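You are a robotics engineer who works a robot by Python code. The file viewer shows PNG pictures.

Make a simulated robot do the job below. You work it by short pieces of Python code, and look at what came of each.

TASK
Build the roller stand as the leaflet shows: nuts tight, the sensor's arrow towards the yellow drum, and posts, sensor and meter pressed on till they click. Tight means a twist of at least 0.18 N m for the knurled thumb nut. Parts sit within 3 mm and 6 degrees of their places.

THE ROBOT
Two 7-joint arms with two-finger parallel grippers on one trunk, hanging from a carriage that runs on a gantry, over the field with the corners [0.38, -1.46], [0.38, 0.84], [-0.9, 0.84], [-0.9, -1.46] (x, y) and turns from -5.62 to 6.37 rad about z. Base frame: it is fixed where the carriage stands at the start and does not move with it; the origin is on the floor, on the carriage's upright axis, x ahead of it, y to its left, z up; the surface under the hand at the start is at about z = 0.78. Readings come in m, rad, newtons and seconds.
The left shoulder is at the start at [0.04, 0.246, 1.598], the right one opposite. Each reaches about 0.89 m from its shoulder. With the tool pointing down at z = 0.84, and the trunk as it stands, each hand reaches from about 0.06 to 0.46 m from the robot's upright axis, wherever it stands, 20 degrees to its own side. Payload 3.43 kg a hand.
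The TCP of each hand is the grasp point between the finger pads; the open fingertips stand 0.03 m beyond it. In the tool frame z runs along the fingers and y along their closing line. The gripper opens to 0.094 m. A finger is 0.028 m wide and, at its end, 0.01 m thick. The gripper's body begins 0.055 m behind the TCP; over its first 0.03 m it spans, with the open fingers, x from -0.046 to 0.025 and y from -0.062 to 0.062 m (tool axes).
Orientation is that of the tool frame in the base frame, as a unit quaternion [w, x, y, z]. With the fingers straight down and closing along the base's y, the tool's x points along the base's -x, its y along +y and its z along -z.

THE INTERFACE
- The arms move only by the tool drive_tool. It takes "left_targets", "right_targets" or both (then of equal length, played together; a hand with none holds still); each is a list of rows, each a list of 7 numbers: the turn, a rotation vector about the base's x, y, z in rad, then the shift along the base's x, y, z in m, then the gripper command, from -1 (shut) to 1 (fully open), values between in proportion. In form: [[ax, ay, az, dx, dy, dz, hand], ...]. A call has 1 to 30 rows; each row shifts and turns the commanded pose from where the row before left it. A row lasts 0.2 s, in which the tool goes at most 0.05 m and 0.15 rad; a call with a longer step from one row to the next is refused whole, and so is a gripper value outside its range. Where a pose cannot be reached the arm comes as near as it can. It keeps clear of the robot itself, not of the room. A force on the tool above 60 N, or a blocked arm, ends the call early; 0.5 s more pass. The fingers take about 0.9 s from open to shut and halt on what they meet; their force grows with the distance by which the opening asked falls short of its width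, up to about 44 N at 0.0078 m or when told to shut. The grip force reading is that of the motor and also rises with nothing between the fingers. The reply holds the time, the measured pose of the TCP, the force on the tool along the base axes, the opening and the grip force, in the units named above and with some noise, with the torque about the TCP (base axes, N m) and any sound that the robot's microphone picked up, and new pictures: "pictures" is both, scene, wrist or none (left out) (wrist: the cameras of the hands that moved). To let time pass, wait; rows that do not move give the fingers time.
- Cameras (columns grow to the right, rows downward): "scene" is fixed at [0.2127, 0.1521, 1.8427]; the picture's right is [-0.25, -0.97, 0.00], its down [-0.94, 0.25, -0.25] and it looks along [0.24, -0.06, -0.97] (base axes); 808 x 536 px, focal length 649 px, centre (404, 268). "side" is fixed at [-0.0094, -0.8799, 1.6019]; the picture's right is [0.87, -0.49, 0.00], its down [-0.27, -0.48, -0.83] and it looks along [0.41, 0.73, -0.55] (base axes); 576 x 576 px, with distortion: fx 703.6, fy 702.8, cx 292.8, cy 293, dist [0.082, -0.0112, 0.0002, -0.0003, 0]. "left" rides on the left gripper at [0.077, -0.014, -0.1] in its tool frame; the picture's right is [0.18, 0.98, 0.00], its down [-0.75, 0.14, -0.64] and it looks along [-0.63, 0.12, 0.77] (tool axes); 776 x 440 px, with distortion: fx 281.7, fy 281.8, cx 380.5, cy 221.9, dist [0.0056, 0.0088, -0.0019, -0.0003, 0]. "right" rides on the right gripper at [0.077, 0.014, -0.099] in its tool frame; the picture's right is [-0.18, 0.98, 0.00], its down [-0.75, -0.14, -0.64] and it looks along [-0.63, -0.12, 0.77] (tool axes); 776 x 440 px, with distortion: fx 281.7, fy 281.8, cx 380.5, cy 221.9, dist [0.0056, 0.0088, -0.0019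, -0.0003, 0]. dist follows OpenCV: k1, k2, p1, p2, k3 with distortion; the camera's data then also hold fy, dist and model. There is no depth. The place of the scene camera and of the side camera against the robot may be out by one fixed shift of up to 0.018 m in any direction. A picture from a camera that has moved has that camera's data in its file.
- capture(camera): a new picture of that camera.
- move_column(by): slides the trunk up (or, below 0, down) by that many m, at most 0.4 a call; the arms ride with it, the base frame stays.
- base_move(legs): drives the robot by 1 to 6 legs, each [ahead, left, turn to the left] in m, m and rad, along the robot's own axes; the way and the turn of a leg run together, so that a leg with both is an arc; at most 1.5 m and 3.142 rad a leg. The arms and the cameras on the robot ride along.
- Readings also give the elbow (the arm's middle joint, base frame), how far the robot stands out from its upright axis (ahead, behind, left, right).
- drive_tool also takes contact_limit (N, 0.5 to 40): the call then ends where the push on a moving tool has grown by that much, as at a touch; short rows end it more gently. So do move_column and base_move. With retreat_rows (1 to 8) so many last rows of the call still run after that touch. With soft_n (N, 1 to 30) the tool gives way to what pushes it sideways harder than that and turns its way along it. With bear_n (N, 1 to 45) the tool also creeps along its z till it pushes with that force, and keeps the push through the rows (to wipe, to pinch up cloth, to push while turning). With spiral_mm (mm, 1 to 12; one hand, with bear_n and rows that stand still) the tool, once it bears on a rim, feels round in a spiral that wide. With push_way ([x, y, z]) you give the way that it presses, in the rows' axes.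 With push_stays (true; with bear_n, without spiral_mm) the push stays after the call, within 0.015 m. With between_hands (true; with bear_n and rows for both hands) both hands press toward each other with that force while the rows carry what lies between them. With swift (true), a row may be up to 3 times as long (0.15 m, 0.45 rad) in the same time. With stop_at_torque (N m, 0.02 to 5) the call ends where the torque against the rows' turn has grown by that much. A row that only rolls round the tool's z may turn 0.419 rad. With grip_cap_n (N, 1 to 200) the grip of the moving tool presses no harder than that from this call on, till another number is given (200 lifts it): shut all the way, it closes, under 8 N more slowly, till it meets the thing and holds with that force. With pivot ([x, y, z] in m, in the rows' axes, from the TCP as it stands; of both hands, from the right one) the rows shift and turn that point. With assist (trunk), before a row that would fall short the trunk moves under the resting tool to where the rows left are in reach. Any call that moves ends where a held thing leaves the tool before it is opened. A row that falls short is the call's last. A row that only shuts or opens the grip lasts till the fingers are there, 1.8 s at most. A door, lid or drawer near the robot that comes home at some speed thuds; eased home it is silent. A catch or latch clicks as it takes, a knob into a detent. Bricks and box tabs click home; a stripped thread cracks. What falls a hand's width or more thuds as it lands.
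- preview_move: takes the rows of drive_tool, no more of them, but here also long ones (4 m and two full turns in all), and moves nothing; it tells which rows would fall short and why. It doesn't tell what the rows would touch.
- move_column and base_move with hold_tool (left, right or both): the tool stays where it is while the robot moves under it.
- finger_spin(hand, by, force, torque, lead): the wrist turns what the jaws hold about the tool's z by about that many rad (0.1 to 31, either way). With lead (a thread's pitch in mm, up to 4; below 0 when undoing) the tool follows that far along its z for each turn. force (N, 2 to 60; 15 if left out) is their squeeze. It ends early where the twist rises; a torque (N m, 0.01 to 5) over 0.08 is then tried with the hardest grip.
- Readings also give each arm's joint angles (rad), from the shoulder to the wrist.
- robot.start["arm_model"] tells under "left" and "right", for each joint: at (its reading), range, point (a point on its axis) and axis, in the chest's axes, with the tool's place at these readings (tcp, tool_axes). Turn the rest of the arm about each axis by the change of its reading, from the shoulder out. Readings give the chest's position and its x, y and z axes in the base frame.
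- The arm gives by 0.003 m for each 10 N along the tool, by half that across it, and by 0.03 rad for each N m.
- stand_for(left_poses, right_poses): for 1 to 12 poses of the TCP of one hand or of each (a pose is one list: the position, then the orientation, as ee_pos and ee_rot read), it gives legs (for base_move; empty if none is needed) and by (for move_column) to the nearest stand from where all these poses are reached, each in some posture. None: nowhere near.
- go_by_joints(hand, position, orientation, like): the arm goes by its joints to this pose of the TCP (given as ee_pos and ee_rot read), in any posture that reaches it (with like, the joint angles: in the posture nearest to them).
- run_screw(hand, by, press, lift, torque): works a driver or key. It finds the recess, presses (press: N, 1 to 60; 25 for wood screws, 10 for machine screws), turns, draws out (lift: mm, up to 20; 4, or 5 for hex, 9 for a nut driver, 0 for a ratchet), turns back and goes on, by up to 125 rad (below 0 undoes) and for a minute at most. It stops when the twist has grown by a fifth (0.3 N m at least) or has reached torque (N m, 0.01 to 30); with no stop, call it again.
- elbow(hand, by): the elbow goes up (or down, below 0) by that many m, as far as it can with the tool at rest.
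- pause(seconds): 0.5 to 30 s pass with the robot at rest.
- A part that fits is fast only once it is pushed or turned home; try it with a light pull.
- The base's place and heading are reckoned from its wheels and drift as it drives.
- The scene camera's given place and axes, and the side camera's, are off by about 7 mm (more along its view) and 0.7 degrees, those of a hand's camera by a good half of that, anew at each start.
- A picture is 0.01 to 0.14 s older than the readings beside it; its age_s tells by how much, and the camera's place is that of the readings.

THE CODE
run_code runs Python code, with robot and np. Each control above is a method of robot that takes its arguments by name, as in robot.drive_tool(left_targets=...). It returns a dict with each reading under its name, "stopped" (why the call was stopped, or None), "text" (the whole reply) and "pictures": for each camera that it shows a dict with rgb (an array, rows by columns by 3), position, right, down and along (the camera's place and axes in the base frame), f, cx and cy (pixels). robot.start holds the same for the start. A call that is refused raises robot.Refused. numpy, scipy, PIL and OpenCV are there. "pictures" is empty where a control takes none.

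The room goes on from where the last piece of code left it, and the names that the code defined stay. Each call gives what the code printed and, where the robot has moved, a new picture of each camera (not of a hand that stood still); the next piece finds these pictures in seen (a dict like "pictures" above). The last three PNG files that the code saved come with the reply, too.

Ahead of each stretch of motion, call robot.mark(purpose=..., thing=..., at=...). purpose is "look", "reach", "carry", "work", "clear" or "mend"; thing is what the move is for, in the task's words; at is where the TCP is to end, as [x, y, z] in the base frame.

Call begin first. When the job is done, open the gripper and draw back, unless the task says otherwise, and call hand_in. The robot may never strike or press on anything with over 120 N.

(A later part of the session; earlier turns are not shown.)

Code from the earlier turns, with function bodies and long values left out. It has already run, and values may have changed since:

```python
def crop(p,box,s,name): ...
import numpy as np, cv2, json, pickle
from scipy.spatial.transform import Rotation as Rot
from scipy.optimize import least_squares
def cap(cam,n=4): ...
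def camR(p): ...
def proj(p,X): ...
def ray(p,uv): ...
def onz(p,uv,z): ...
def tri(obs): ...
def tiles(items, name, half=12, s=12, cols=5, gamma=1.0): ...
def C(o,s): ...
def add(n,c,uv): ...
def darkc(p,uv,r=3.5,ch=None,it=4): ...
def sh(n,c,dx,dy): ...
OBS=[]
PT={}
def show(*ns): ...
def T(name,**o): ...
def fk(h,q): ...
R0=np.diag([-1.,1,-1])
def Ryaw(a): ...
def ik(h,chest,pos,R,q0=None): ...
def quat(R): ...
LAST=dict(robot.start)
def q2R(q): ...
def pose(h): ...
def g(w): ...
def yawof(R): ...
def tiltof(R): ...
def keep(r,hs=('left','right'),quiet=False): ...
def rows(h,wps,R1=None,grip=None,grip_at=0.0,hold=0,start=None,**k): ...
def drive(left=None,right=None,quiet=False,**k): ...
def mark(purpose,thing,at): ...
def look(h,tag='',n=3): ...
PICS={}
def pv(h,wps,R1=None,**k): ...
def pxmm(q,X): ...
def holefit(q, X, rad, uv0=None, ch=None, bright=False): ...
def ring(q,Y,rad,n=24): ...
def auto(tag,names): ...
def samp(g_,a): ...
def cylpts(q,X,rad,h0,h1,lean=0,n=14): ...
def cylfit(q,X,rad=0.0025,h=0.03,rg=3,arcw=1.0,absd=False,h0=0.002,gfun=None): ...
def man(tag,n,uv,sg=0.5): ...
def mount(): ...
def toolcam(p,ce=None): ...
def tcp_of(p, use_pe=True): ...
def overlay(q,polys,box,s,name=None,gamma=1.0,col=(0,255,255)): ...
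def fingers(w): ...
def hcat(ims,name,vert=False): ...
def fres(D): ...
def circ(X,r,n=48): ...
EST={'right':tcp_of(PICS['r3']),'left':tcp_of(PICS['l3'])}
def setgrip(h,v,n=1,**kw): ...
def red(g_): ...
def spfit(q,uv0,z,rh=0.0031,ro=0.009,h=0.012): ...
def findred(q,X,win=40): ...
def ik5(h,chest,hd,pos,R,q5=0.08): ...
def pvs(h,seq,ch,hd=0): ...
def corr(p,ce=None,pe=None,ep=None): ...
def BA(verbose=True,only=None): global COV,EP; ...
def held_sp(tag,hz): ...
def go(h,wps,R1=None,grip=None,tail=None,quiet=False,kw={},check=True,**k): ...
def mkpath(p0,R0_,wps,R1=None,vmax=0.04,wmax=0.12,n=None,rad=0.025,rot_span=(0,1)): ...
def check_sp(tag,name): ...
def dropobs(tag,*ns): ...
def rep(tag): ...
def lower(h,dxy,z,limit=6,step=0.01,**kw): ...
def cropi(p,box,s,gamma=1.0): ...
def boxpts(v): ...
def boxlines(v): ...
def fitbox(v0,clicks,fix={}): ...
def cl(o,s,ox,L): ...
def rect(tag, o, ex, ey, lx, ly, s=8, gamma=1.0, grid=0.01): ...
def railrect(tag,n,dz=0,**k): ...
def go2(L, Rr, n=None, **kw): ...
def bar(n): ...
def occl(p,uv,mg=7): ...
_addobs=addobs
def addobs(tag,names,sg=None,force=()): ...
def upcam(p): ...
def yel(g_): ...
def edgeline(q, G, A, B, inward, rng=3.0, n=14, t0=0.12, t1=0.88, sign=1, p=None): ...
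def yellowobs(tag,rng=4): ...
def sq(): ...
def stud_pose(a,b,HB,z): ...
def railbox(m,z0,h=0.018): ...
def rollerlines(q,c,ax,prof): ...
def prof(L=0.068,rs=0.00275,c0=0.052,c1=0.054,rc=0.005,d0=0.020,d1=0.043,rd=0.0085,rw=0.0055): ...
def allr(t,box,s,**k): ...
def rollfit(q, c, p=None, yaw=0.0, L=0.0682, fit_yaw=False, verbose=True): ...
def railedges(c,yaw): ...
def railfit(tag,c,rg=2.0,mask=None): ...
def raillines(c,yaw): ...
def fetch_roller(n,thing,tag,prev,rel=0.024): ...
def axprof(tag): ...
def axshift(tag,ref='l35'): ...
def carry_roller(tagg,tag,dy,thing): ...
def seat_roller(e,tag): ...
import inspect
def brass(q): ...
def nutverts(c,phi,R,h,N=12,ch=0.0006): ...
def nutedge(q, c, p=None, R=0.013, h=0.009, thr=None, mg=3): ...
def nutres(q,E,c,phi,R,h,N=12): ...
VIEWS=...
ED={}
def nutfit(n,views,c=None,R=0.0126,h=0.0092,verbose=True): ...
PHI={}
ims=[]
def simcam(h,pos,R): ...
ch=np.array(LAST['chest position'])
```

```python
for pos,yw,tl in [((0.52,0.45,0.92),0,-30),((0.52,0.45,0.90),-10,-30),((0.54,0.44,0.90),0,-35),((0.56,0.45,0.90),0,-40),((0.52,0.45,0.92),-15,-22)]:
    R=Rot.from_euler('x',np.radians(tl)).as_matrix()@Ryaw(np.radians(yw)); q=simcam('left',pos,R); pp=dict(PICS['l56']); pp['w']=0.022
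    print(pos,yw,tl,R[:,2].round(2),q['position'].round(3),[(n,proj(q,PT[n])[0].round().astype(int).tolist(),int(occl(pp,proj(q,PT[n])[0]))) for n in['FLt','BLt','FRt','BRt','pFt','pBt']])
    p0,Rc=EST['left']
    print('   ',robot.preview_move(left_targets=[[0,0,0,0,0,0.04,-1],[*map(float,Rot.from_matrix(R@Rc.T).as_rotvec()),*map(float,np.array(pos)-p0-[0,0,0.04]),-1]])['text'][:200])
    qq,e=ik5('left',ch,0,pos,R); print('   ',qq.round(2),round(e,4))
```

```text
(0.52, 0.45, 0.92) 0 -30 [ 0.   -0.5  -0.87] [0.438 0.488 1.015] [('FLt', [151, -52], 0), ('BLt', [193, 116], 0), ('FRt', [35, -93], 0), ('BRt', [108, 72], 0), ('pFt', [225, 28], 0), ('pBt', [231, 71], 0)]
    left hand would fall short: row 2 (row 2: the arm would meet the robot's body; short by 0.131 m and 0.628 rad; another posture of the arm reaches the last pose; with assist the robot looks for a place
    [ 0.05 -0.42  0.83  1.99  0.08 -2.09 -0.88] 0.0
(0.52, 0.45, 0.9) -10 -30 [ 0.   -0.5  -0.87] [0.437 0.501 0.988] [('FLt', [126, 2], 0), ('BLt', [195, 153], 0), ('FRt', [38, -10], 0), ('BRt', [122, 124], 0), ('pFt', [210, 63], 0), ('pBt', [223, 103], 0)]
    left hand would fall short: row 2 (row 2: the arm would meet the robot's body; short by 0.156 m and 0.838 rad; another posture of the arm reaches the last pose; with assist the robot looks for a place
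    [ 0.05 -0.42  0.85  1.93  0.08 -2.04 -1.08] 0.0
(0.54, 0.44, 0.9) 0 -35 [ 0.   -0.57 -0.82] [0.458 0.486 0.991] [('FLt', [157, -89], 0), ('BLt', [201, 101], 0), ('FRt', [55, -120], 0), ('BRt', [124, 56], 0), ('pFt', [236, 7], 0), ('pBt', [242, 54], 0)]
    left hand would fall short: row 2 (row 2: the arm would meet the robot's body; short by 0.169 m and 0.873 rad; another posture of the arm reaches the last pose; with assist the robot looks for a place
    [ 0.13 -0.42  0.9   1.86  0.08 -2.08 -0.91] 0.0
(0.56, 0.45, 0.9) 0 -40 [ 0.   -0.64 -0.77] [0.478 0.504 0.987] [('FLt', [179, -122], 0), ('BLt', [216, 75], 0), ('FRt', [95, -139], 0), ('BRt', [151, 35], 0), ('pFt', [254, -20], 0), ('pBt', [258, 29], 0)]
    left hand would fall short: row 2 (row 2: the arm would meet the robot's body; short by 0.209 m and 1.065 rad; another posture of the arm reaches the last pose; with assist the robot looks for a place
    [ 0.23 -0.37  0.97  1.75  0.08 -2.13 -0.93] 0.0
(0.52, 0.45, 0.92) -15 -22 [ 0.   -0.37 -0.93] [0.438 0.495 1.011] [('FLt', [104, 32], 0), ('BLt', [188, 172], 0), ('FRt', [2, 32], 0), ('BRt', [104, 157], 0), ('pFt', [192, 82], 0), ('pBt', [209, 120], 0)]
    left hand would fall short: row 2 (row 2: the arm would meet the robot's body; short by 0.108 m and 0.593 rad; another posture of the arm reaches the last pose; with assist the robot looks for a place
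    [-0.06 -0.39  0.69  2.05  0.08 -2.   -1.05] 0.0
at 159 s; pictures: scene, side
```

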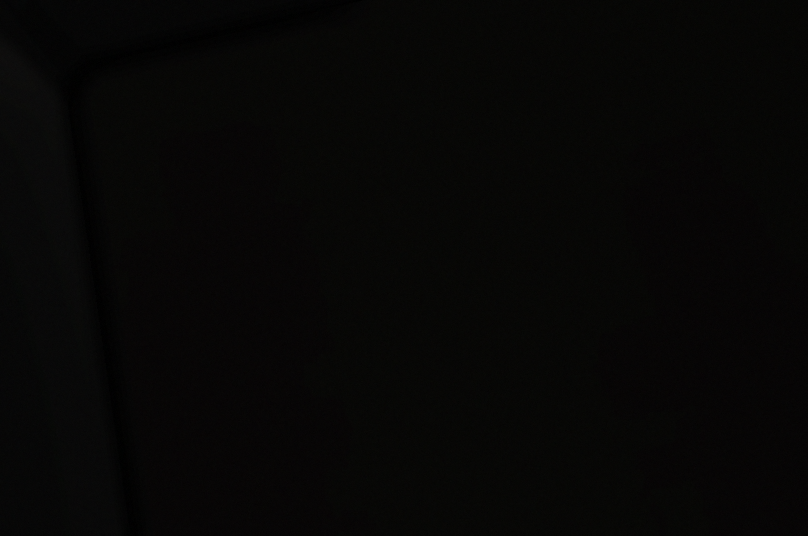

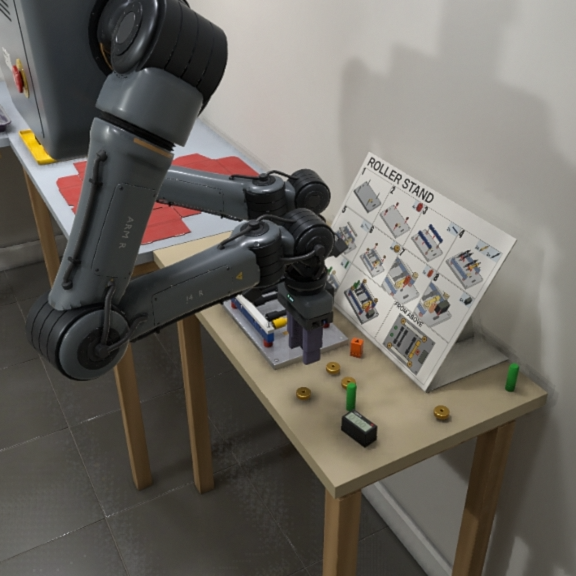

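```python
for pos,yw in [((0.48,0.46,0.89),-30),((0.46,0.45,0.90),-25),((0.45,0.45,0.91),-20),((0.47,0.44,0.90),-30),((0.47,0.45,0.90),-40)]:
    R=Ryaw(np.radians(yw)); q=simcam('left',pos,R); pp=dict(PICS['l56']); pp['w']=0.022
    print(pos,yw,[(n,proj(q,PT[n])[0].round().astype(int).tolist(),int(occl(pp,proj(q,PT[n])[0]))) for n in['FLt','BLt','FRt','BRt','pFt','pBt']])
    p0,Rc=EST['left']
    r_=rows('left',[p0+[0,0,0.04],pos],R,start=EST['left'],rot_span=(0.15,1),wmax=0.145)
    print('   ',len(r_),robot.preview_move(left_targets=r_)['text'][:200])
```

```text
(0.48, 0.46, 0.89) -30 [('FLt', [10, 245], 0), ('BLt', [156, 329], 1), ('FRt', [-138, 290], 0), ('BRt', [48, 354], 0), ('pFt', [125, 243], 0), ('pBt', [158, 268], 0)]
    27 every row is in reach
(0.46, 0.45, 0.9) -25 [('FLt', [33, 229], 0), ('BLt', [161, 318], 1), ('FRt', [-137, 264], 0), ('BRt', [42, 338], 0), ('pFt', [138, 233], 0), ('pBt', [166, 258], 0)]
    26 every row is in reach
(0.45, 0.45, 0.91) -20 [('FLt', [28, 207], 0), ('BLt', [148, 304], 0), ('FRt', [-171, 231], 0), ('BRt', [18, 319], 0), ('pFt', [133, 218], 0), ('pBt', [159, 245], 0)]
    25 every row is in reach
(0.47, 0.44, 0.9) -30 [('FLt', [60, 238], 0), ('BLt', [186, 321], 1), ('FRt', [-78, 281], 0), ('BRt', [80, 346], 0), ('pFt', [159, 238], 0), ('pBt', [187, 262], 0)]
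    27 every row is in reach
(0.47, 0.45, 0.9) -40 [('FLt', [108, 276], 0), ('BLt', [224, 338], 1), ('FRt', [19, 323], 0), ('BRt', [143, 368], 1), ('pFt', [190, 266], 0), ('pBt', [218, 284], 1)]
    29 every row is in reach
at 159 s; pictures: scene, side
```

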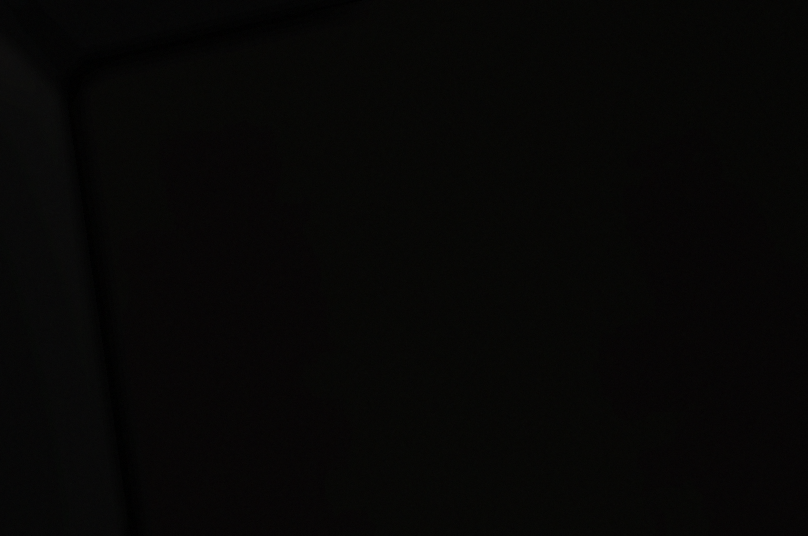

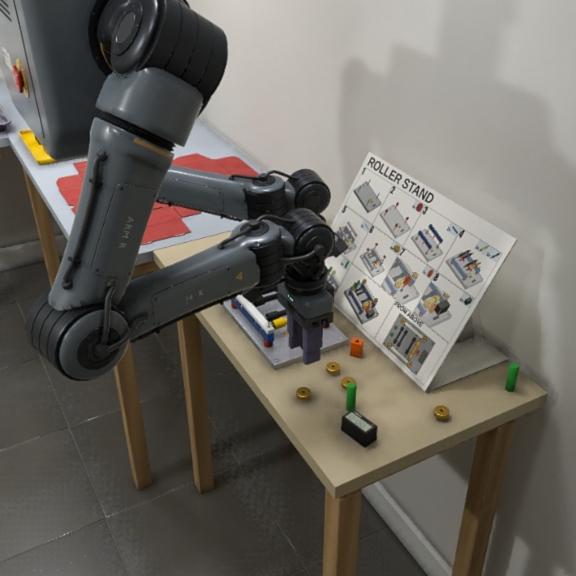

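```python
tl=np.mean([tiltof(tcp_of(PICS[t],False)[1]) for t in ['r44','r45','r48','r51','r52','r55','r56']],0); yw=np.mean([yawof(tcp_of(PICS[t],False)[1]) for t in ['r44','r45','r48','r51','r52','r55','r56']])
pm=np.mean([tcp_of(PICS[t],False)[0] for t in ['r44','r45','r48','r51','r52','r55','r56']],0)
print(np.degrees(tl),np.degrees(yw),pm,tcp_of(PICS['r44'])[0])
Rm=Rot.from_matrix([tcp_of(PICS[t],False)[1] for t in ['r44','r45','r48','r51','r52','r55','r56']]).mean().as_matrix()
EST['right']=(EST['right'][0],Rm)
p0=EST['left'][0]
mark('clear','white strip',(0.45,0.45,0.91))
setgrip('left',g(0.022))
N3=PT['n3']+[0.0001,0,0]
mark('reach','thumb nut',np.r_[N3[:2],0.812])
go2(dict(wps=[p0+[0,0,0.045],(0.45,0.45,0.91)],R1=Ryaw(np.radians(-20)),rot_span=(0.12,1),wmax=0.145),
    dict(wps=[np.r_[N3[:2]+[0.0003,0.0003],0.832]],R1=Ryaw(PHI['n3']),grip=g(0.038)))
tag='r57'; p=look('right',tag); tp,Rt=rep(tag); q=corr(p)
E=nutedge(q,PT['n3'],p); ph,d=nutfit('n3',[(q,E)]); c=PT['n3']+np.r_[d[0],0]; print(len(E),c.round(4),((c-tp)*1000).round(1))
V=nutverts(c,ph,0.0126,0.0092)
overlay(q,[V[list(range(12))+[0]],V[[36+k for k in list(range(12))+[0]]]],(300,80,480,240),6,'a.png',gamma=0.8,col=(0,0,255))
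p=look('left','l57')
```

```text
[0.09241417 0.08201112] 0.14311850239622612 [ 0.4471087  -0.09550025  0.9047297 ] [ 0.44694054 -0.0953879   0.90553405]
left t=159.9 [0.5765 0.12   0.858 ] yaw 90.00 tilt [ 0.16 -0.16] F [-1.2, 0.0, -0.7] M [0.01, 0.04, -0.01] w 0.0217 gf 0.2 q [ 0.09 -0.02 -0.84  1.56  0.65 -1.65  1.77]
  stopped: None | ['left_mean force: [-0.36, 0.21, 1.63]', 'right_mean force: [0.08, -0.01, 0.1]', "left joints allow a turn about the tool's z of: [4.363, -1.92]", 'stops so far: 1, the hardest at 76 N'] chest [0.2187, 0.1316, 1.3892]
left t=165.2 [0.4512 0.4509 0.9122] yaw -19.58 tilt [-0.25 -0.07] F [-0.1, -0.7, -0.3] M [0.0, 0.02, -0.01] w 0.0217 gf 0.1 q [-0.56 -0.14  0.25  2.26  0.16 -1.7  -0.78]
right t=165.2 [ 0.448  -0.0941  0.8313] yaw 1.49 tilt [0.23 0.12] F [0.3, 0.7, -1.0] M [0.02, -0.01, -0.02] w 0.0376 gf 0.1 q [-0.6   0.06 -0.14  2.06  0.26 -1.46 -0.14]
  stopped: None | ["left joints allow a turn about the tool's z of: [0.349, -4.189]", "right joints allow a turn about the tool's z of: [4.189, -4.363]", 'stops so far: 1, the hardest at 76 N'] chest [0.2187, 0.1316, 1.3892]
r57 tcp [ 0.4476 -0.0952  0.8322] - cmd [0.9 0.3 0.2] yaw 1.42 tilt [ 0.28 -0.01]
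n3 7.35 0.8 [ 0.82 -0.24]
120 [ 0.4472 -0.096   0.7908] [ -0.5  -0.8 -41.4]
at 165 s; pictures: scene, right, left, side, a.png
```

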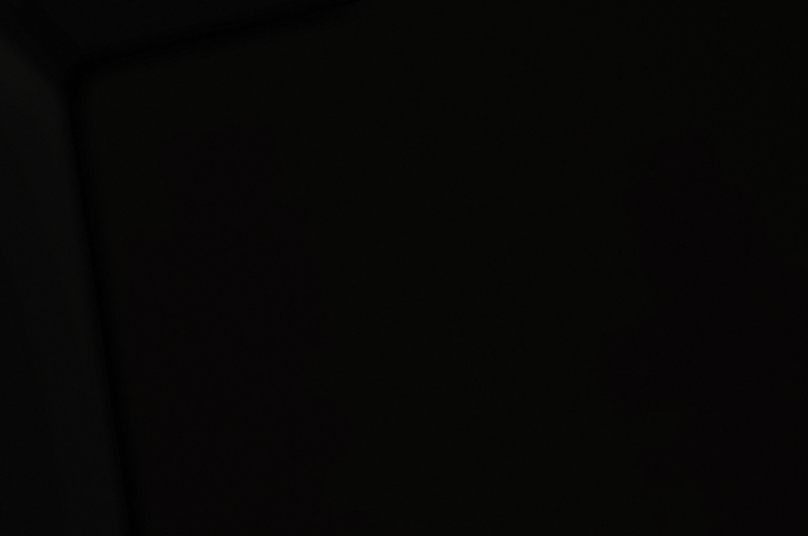

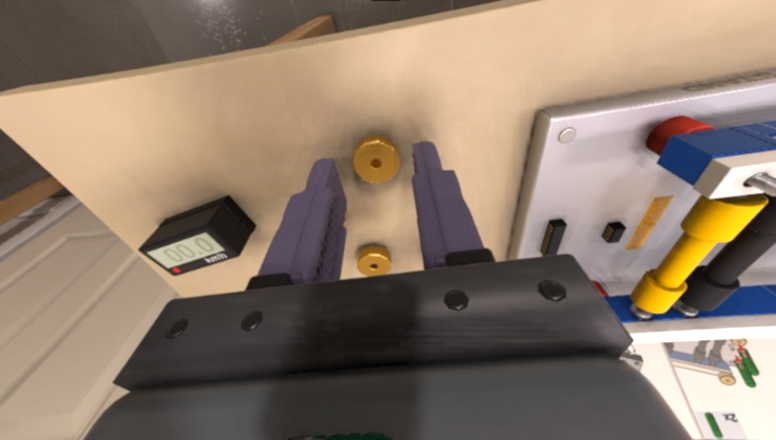

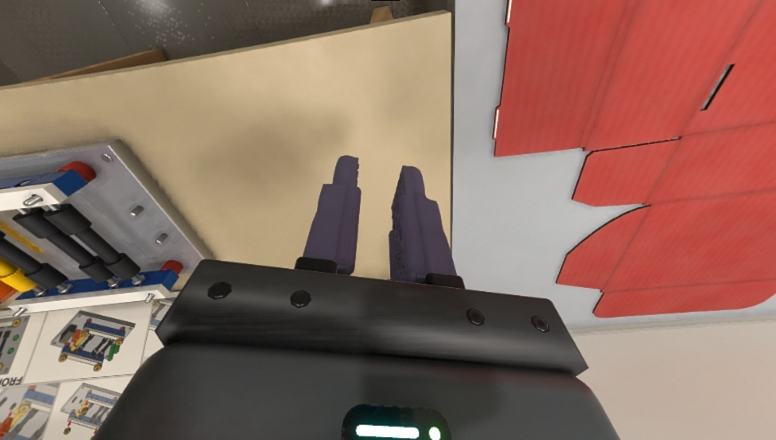

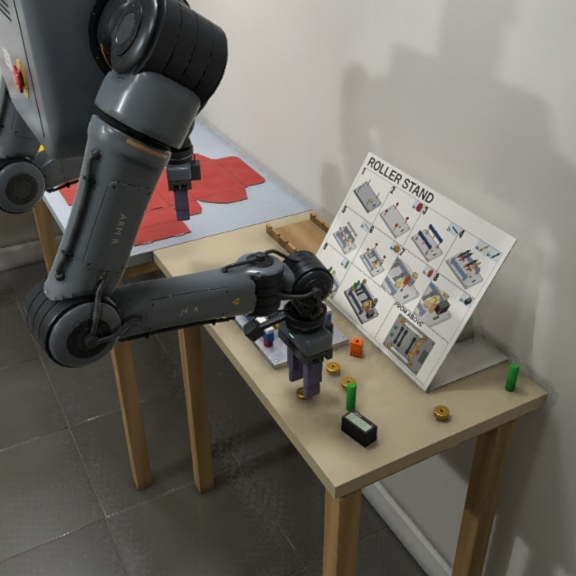

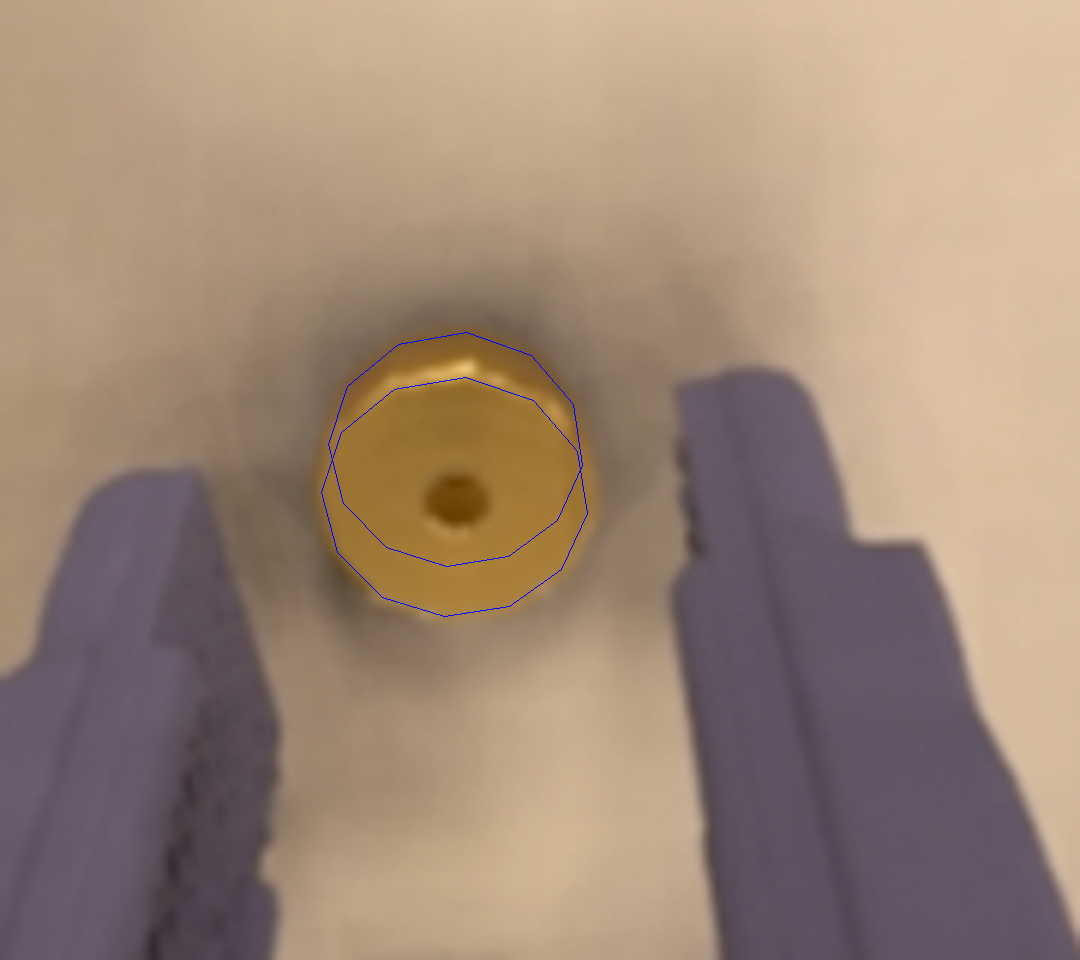

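```python
p0=EST['right'][0]
go('right',[np.r_[p0[:2]+[-0.0005,-0.0003],0.812]],vmax=0.012,tail=[-1])
def held_nut(tag,hz=None,show='a.png'):
    p=PICS[tag]; q=upcam(p); hz=HZN if hz is None else hz; c0=np.array([0,-0.0005,-hz])
    E=nutedge(q,c0,p,mg=2); ph,d=nutfit('held',[(q,E)],c=c0); c=c0+np.r_[d[0],0]
    u,Y,rr,sc_=holefit(q,c,0.0026); print('held nut',len(E),(c*1000).round(2),'hole',(Y*1000).round(2),round(rr*1000,2),u.round(2))
    V=nutverts(c,ph,0.0126,0.0092)
    if show: overlay(q,[V[list(range(12))+[0]],V[[36+k for k in list(range(12))+[0]]],circ(Y,rr)],(325,120,425,220),9,show,gamma=0.8,col=(0,0,255))
    return c,Y
tag='r58'; p=look('right',tag); tp,Rt=rep(tag); HZN=0.812-0.7908
cN,YN=held_nut(tag)
```

```text
right t=166.9 [ 0.4464 -0.0948  0.812 ] yaw 1.49 tilt [0.23 0.12] F [-1.0, 0.0, 0.0] M [-0.01, -0.04, 0.02] w 0.0243 gf 44.3 q [-0.59  0.03 -0.12  2.    0.24 -1.41 -0.15]
  stopped: None | ["right joints allow a turn about the tool's z of: [1.745, -5.061]", 'stops so far: 1, the hardest at 76 N'] chest [0.2187, 0.1315, 1.3892]
r58 tcp [ 0.4455 -0.0954  0.8136] - cmd [-0.8  0.4  1.6] yaw 1.60 tilt [0.15 0.15]
held 21.96 26.9 [ 0.06 -0.28]
held nut 83 [  0.06  -0.78 -21.2 ] hole [ -0.26  -0.04 -21.2 ] 2.77 [377.19 184.23]
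at 167 s; pictures: scene, right, side, a.png
```

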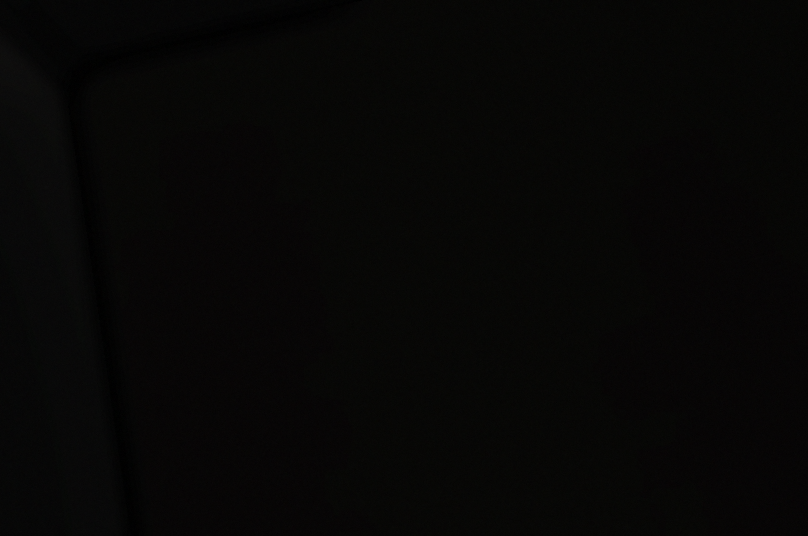

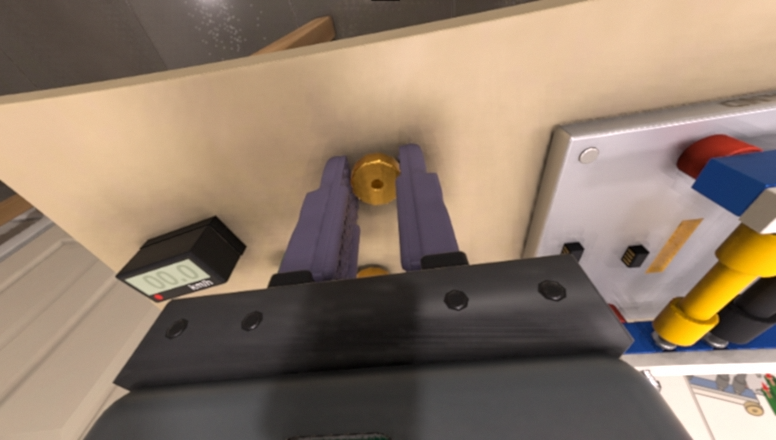

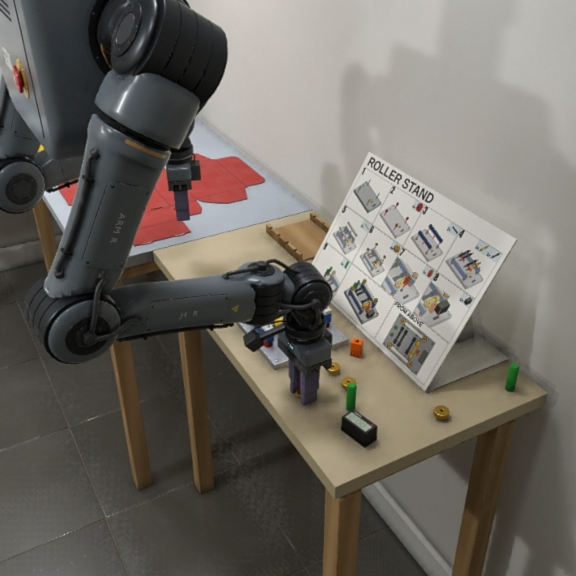

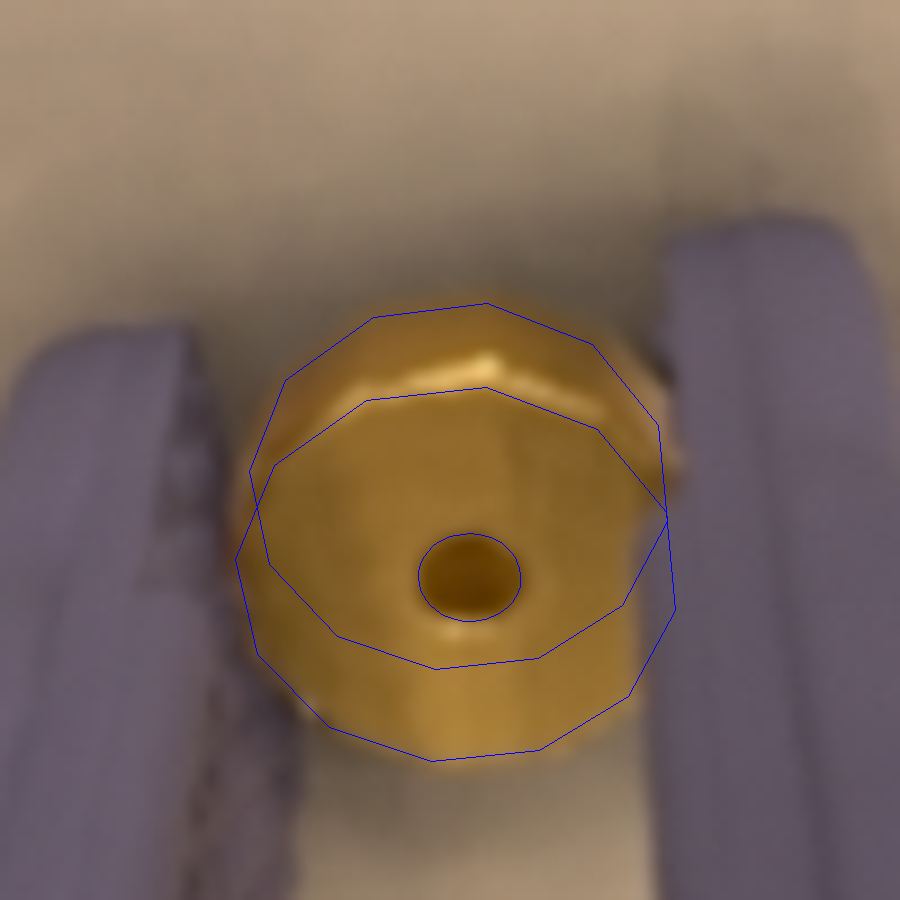

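```python
S=PT['FRt']; p0=EST['right'][0]
tgt=np.r_[S[:2]+[0.0,0.0003],0.897]
mark('carry','thumb nut',np.r_[tgt[:2],0.874])
go('right',[p0+[0,0.004,0.07],np.r_[tgt[0],tgt[1]-0.05,0.899],tgt],Ryaw(0.0),rad=0.035,vmax=0.04,hold=1)
tag='r59'; p=look('right',tag); c=addobs(tag,['n1','n2','n4','scFR','scFL','scBR','pFb','pBb']); BA(only=[tag]); tp,Rt=rep(tag); q=corr(p)
cN,YN=held_nut(tag,show=None)
def studlines(q,S,z0=0.832):
    S=np.array(S); w=q['position']-S; s=np.cross([0,0,1],w); s/=np.linalg.norm(s)
    return [circ(S,0.0018),circ(np.r_[S[:2],z0],0.0025)]+[np.array([np.r_[S[:2],z0]+k*0.0025*s,S+k*0.0025*s-[0,0,0.0007]]) for k in(1,-1)]
hcat([overlay(q,studlines(q,S),(345,115,410,180),11,gamma=0.8,col=(255,0,255)),cropi(p,(345,115,410,180),11,gamma=0.8)],'a.png')
```

```text
right t=169.2 [0.4536 0.0498 0.897 ] yaw -0.11 tilt [-0.11 -0.11] F [-0.5, -0.6, -0.5] M [0.01, 0.03, -0.01] w 0.0243 gf 44.8 q [-0.26  0.33 -0.78  2.13  0.26 -1.72  0.58]
  stopped: None | ["right joints allow a turn about the tool's z of: [2.967, -4.189]", 'stops so far: 1, the hardest at 76 N'] chest [0.2187, 0.1316, 1.3892]
right r59 n 6 rms 130.56 [-0.   0.4 -2.1 -1.9  2.4  1.1] [('n1', [-0.5, 1.5]), ('n2', [-0.0, 1.5]), ('scFR', [79.0, -102.3]), ('scFL', [404.4, -155.8]), ('pFb', [-5.6, 1.6]), ('pBb', [-4.4, 0.8])]
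r59 tcp [0.4512 0.0512 0.8986] - cmd [-2.   2.6  1.6] yaw -0.25 tilt [-0.15 -0.12]
held 28.71 26.9 [-0.01 -0.29]
held nut 89 [ -0.01  -0.79 -21.2 ] hole [ -0.05  -0.11 -21.2 ] 2.8 [377.18 184.61]
at 169 s; pictures: scene, right, side, a.png
```

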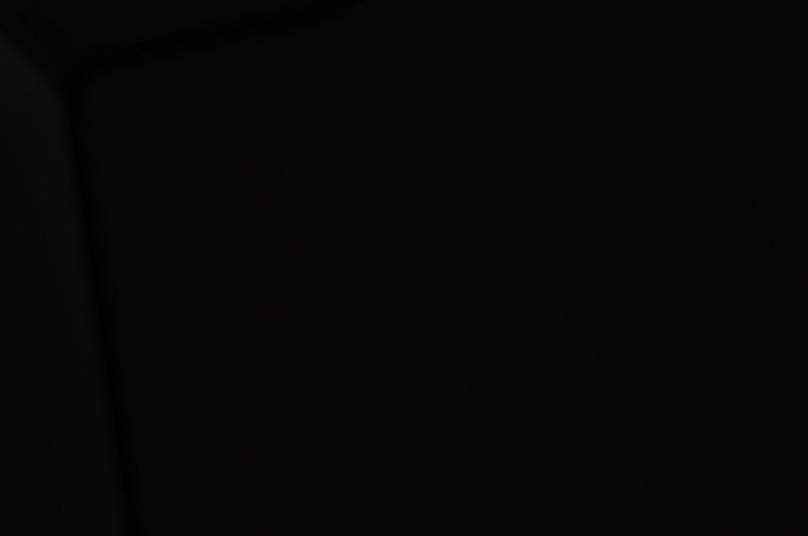

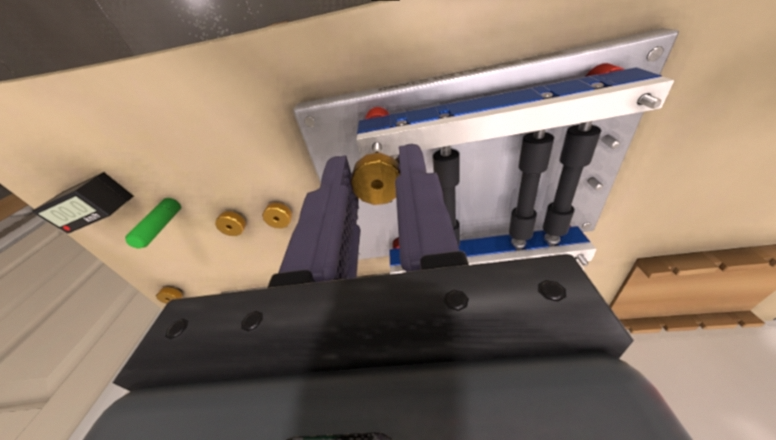

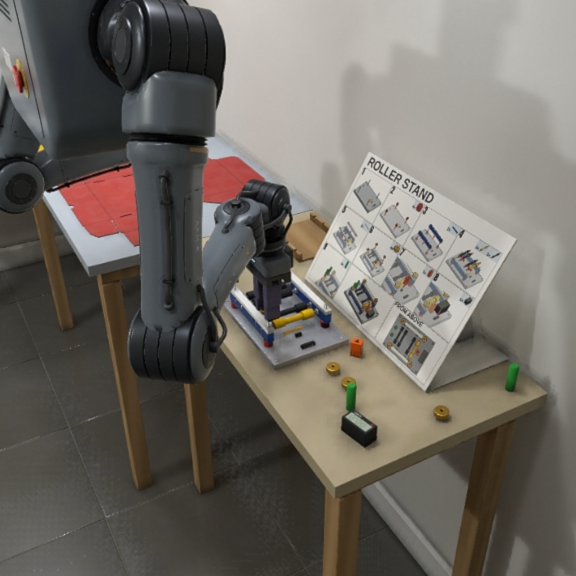

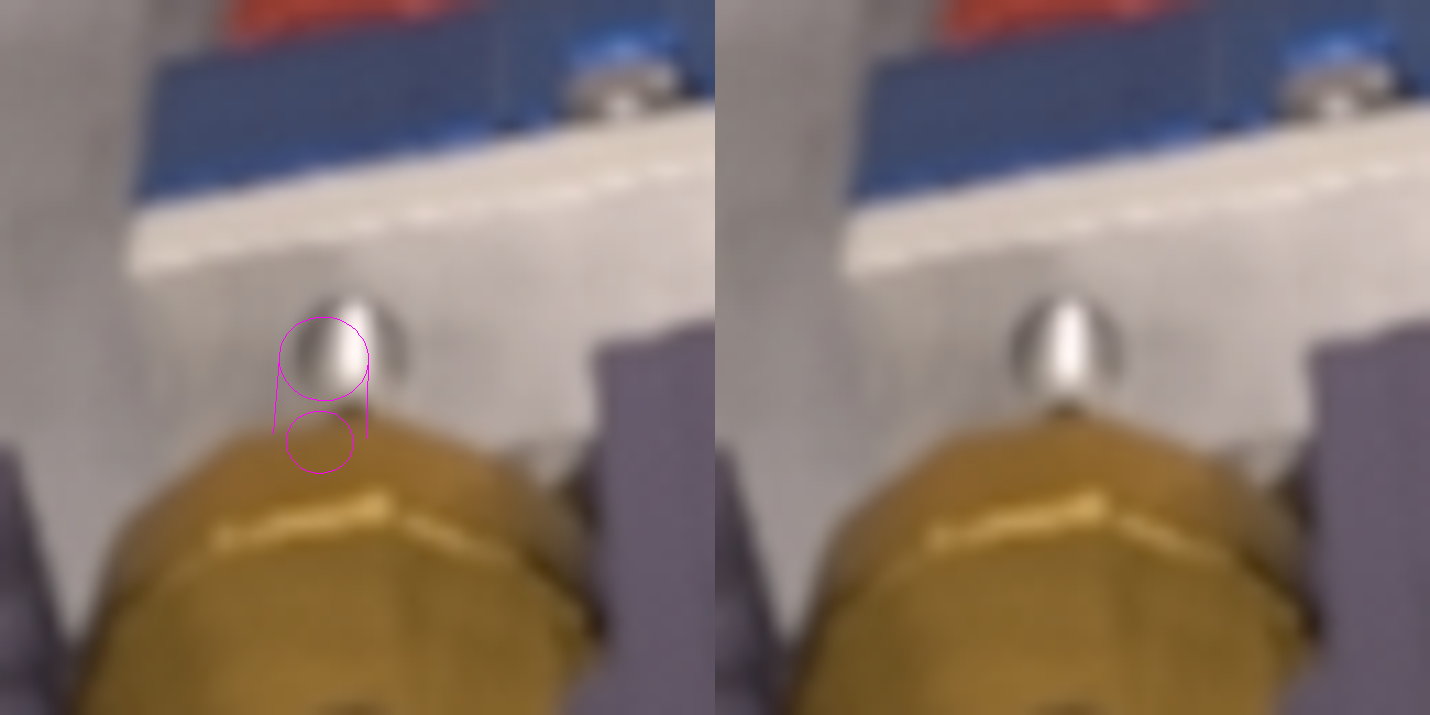

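```python
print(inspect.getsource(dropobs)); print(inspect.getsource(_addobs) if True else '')
p=PICS['r59']; OBS[:]=[o for o in OBS if o[0] is not p]; p['pe']=np.zeros(6); BA(only=[]); 
c=addobs('r59',['n1','n2','pFb','pBb']); BA(only=['r59']); tp,Rt=rep('r59'); q=corr(p)
print({k:PT[k].round(4).tolist() for k in ['FRt','FLt','BRt','BLt','scFR','scFL','pFb','pBb']})
S=PT['FRt']
ims=[overlay(q,studlines(q,S),(345,115,410,180),11,gamma=0.8,col=(255,0,255)),overlay(q,studlines(q,PT['FLt'])+[circ(PT['scFL'],0.004)],(615,45,680,110),11,gamma=0.8,col=(255,0,255))]
hcat(ims,'a.png')
```

```text
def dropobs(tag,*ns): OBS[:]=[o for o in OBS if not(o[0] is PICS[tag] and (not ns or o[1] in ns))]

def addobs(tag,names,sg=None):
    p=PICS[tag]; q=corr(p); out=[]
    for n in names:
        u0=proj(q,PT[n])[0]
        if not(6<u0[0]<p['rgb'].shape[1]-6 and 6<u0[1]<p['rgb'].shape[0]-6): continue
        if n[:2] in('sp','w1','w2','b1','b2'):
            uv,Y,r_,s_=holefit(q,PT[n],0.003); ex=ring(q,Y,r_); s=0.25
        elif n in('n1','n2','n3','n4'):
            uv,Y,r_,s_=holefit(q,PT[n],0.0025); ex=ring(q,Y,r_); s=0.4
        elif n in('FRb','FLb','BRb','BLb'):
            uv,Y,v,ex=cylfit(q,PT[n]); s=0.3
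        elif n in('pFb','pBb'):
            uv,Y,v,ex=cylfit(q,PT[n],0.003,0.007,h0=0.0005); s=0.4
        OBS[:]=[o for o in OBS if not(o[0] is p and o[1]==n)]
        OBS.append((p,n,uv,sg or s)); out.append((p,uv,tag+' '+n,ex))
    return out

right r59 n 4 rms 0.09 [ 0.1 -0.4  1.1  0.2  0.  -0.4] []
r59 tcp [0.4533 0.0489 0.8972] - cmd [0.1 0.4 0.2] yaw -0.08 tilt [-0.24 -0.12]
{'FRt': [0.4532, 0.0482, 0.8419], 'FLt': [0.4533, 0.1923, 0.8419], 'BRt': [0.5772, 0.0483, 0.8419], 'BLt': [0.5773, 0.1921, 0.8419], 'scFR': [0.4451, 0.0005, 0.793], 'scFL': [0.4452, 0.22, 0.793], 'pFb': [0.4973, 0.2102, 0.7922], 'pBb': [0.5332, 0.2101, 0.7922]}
at 169 s; pictures: a.png
```

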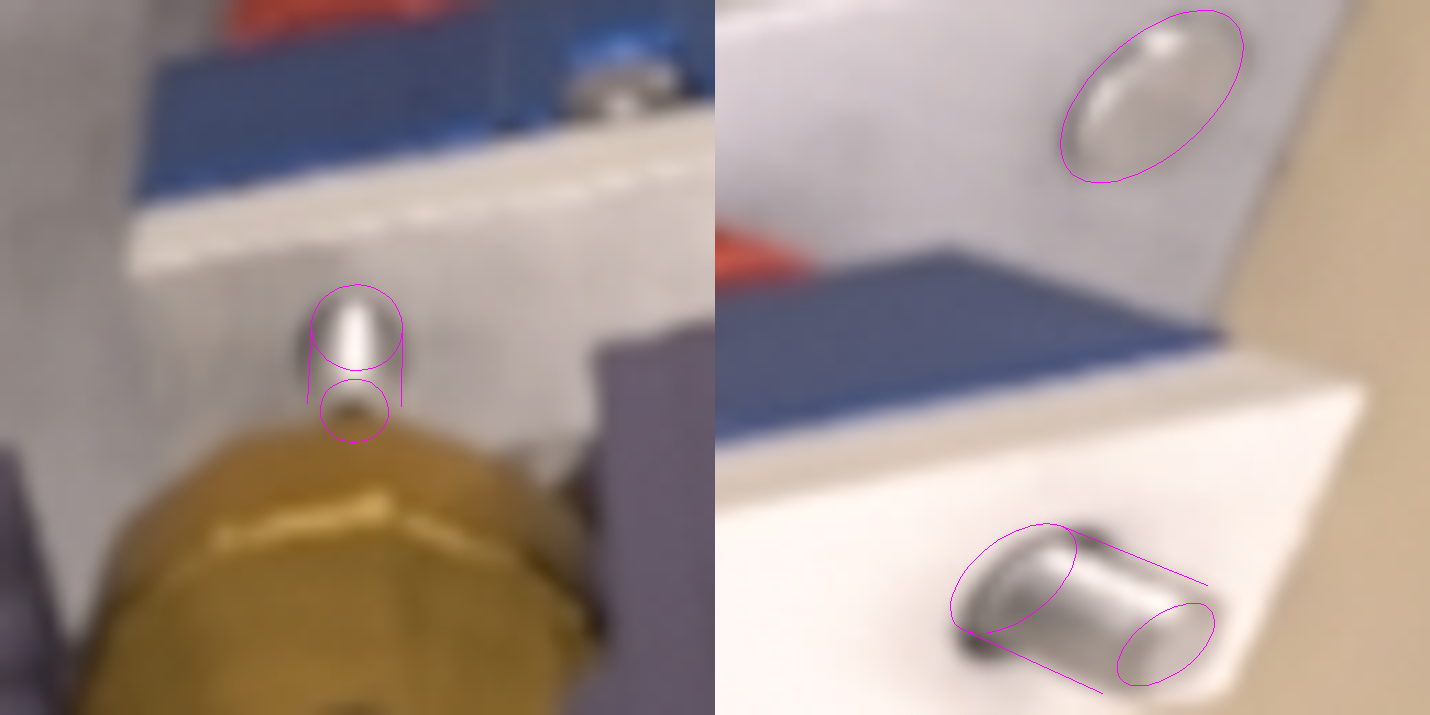

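```python
p0=EST['right'][0]; e=np.array([0.0002,-0.0003])
r=drive(right=[[0,0,0,e[0],e[1],-0.005,-1],[0,0,0,0,0,-0.005,-1],[0,0,0,0,0,-0.005,-1],[0,0,0,0,0,-0.004,-1]]+[[0,0,0,0,0,-0.0015,-1]]*8,contact_limit=4)
EST['right']=(np.array([p0[0]+e[0],p0[1]+e[1],p0[2]-0.031 if r['stopped'] is None else pose('right')[0][2]]),EST['right'][1])
tag='r60'; p=look('right',tag); c=addobs(tag,['n1','n2','pFb','pBb']); BA(only=[tag]); tp,Rt=rep(tag); cN,YN=held_nut(tag)
s=look('side','sd60',n=6); cropi(s,(235,285,305,355),12,gamma=0.7).save('b.png')
```

```text
right t=171.7 [0.4531 0.0494 0.8717] yaw -0.11 tilt [-0.   -0.11] F [0.2, -0.3, -0.4] M [0.07, 0.02, -0.02] w 0.0243 gf 43.8 q [-0.28  0.31 -0.76  2.06  0.26 -1.65  0.56]
  stopped: stopped in row 10 (right hand): the force on the tool changed by as much as was asked; the commanded pose now lies on the row's line, as far along as the tool got | ["right joints allow a turn about the tool's z of: [2.967, -4.538]", 'stops so far: 1, the hardest at 76 N', "stopped in row 10 (right hand): the force on the tool changed by as much as was asked; the commanded pose now lies on the row's line, as far along as the tool got"] chest [0.2187, 0.1315, 1.3892]
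right r60 n 4 rms 3.45 [-0.4 -0.8 -3.5  0.1  0.6  0.8] [('pFb', [8.1, 5.1]), ('pBb', [-1.4, -1.4])]
r60 tcp [0.4532 0.0489 0.8726] - cmd [-0.2  0.6  0.9] yaw -0.24 tilt [-0.07 -0.09]
held 45.85 25.9 [-0.55 -0.32]
held nut 89 [ -0.55  -0.82 -21.2 ] hole [ -0.2   -0.11 -21.2 ] 2.72 [377.03 184.33]
at 172 s; pictures: scene, right, side, a.png, b.png
```

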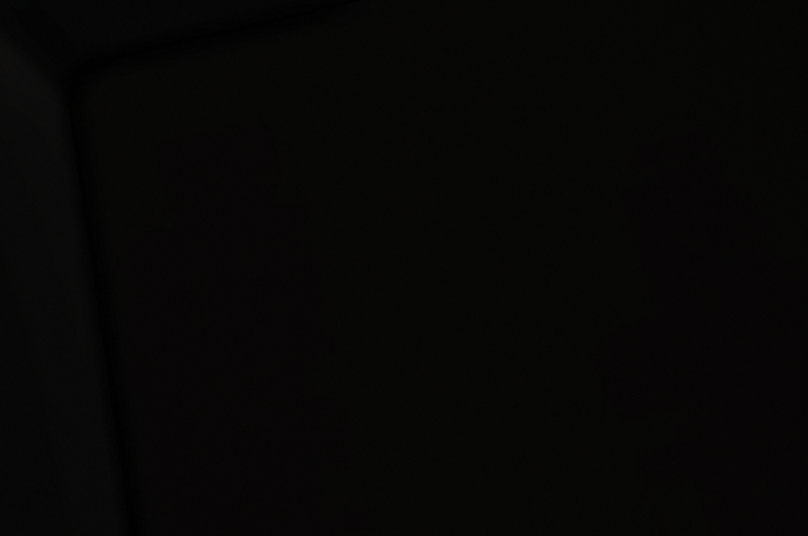

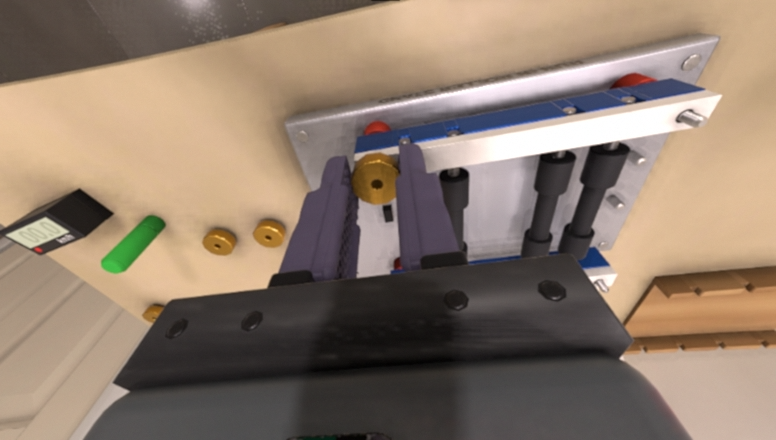

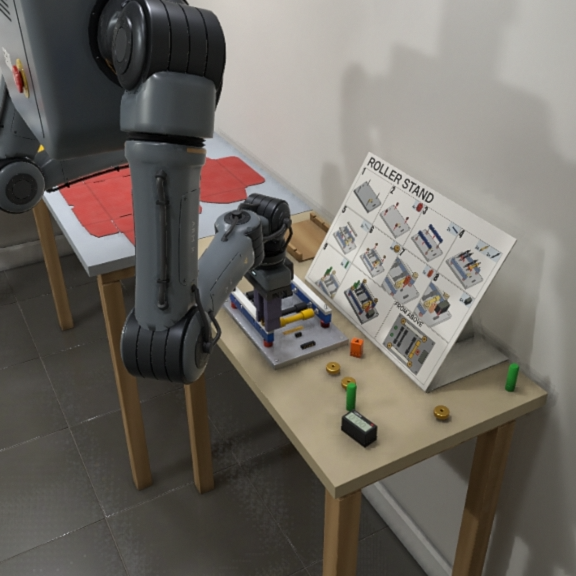

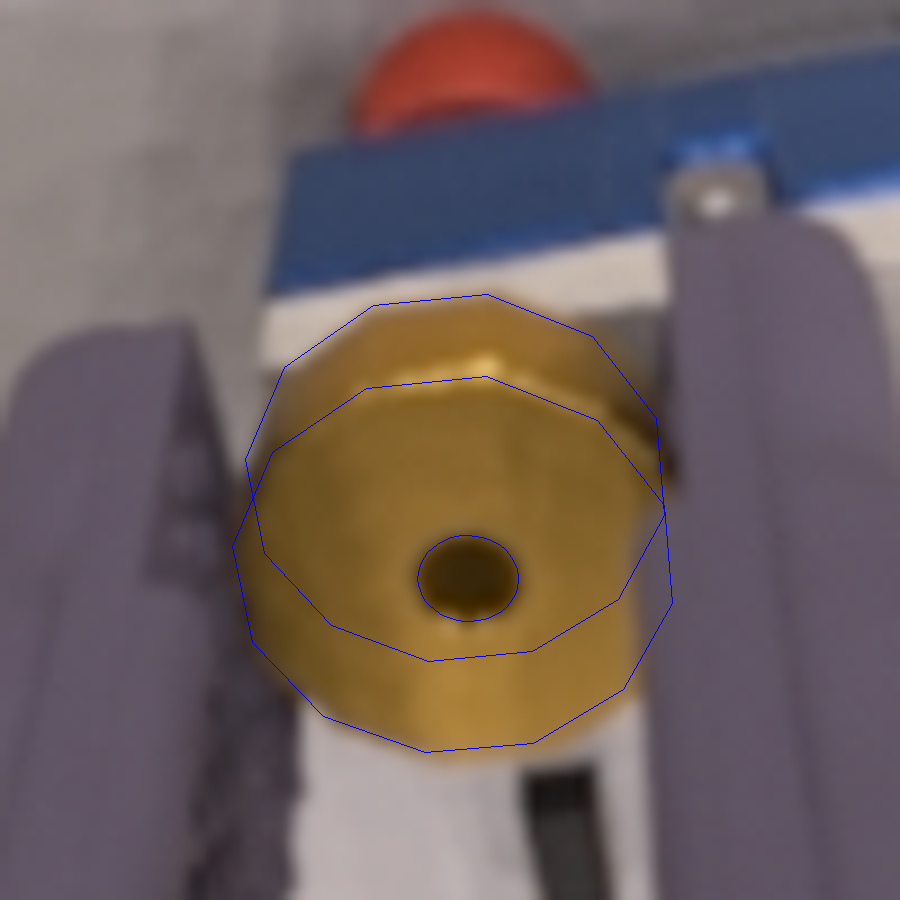

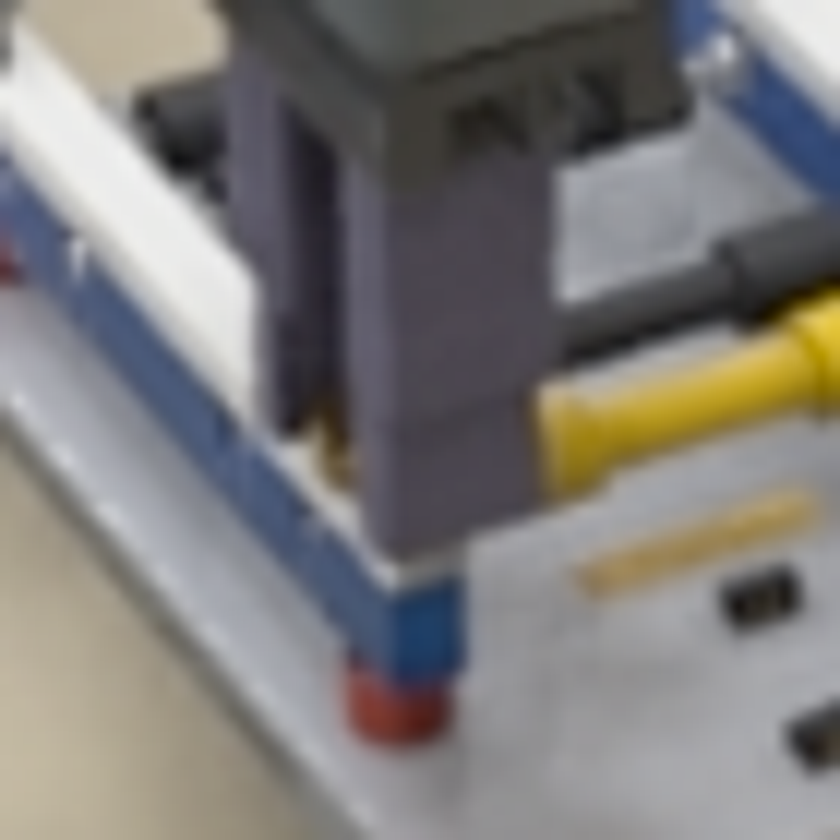

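```python
dropobs('r60','pFb','pBb'); BA(only=['r60']); rep('r60')
mark('work','thumb nut',np.r_[PT['FRt'][:2],0.866])
r=robot.finger_spin(hand='right',by=12.6,force=15,torque=0.27,lead=0.8); keep(r,['right']); print(r['text'])
tag='r61'; p=look('right',tag); print(pose('right')[0],np.degrees(yawof(pose('right')[1])))
cN,YN=held_nut(tag)
```

```text
right r60 n 2 rms 0.07 [-0.1 -0.5  0.   0.   0.2 -0.1] []
r60 tcp [0.4532 0.0484 0.8717] - cmd [-0.2  0.1  0. ] yaw -0.10 tilt [-0.21 -0.08]
right t=220.0 [0.4514 0.0485 0.8705] yaw -2.75 tilt [ 0.34 -0.24] F [-0.2, 0.1, -0.6] M [0.0, -0.02, 0.0] w 0.0385 gf 0.0 q [-0.3   0.3  -0.74  2.06  0.24 -1.63  0.6 ]
  stopped: None | ['left_mean force: [-0.04, 0.28, -0.04]', 'right_mean force: [-0.26, 0.16, -0.25]', 'stops so far: 1, the hardest at 76 N', 'fingers rolled: 12.601', 'strokes: 6'] chest [0.2187, 0.1316, 1.3892]
clock: 220.0
left_ee_pos: [0.451, 0.4507, 0.9121]
left_ee_rot: [0.001, 0.17, 0.985, -0.002]
left_wrist_force: [-0.5, 0.5, -0.3]
left_mean force: [-0.04, 0.28, -0.04]
left_moment: [-0.03, 0.02, 0.0]
left_width: 0.0217
left_gripper_force: 0.0
left_joint angles: [-0.557, -0.134, 0.246, 2.265, 0.161, -1.698, -0.782]
left_elbow: [0.108, 0.3393, 1.0879]
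right_ee_pos: [0.4514, 0.0485, 0.8705]
right_ee_rot: [0.002, 0.024, 1.0, 0.003]
right_wrist_force: [-0.2, 0.1, -0.6]
right_mean force: [-0.26, 0.16, -0.25]
right_moment: [0.0, -0.02, 0.0]
right_width: 0.0385
right_gripper_force: 0.0
right_joint angles: [-0.297, 0.304, -0.744, 2.061, 0.237, -1.634, 0.604]
right_elbow: [0.1844, -0.1956, 1.0654]
trunk travel left (down, up): [-0.542, 0.239]
robot x, y, heading: [0.2202, 0.1304, -0.001]
stands out: [0.285, 0.186, 0.373, 0.402]
chest position: [0.2187, 0.1316, 1.3892]
chest axes: [[1.0, 0.0001, 0.0], [-0.0001, 1.0, 0.0], [0.0, 0.0, 1.0]]
stops so far: 1, the hardest at 76 N
fingers rolled: 12.601
strokes: 6
[0.4514 0.0485 0.8705] -2.74899693014561
held 31.16 1.8 [0.94 0.44]
held nut 112 [  0.94  -0.06 -21.2 ] hole [  0.95   0.06 -21.2 ] 2.72 [377.85 186.26]
at 220 s; pictures: scene, right, side, a.png
```

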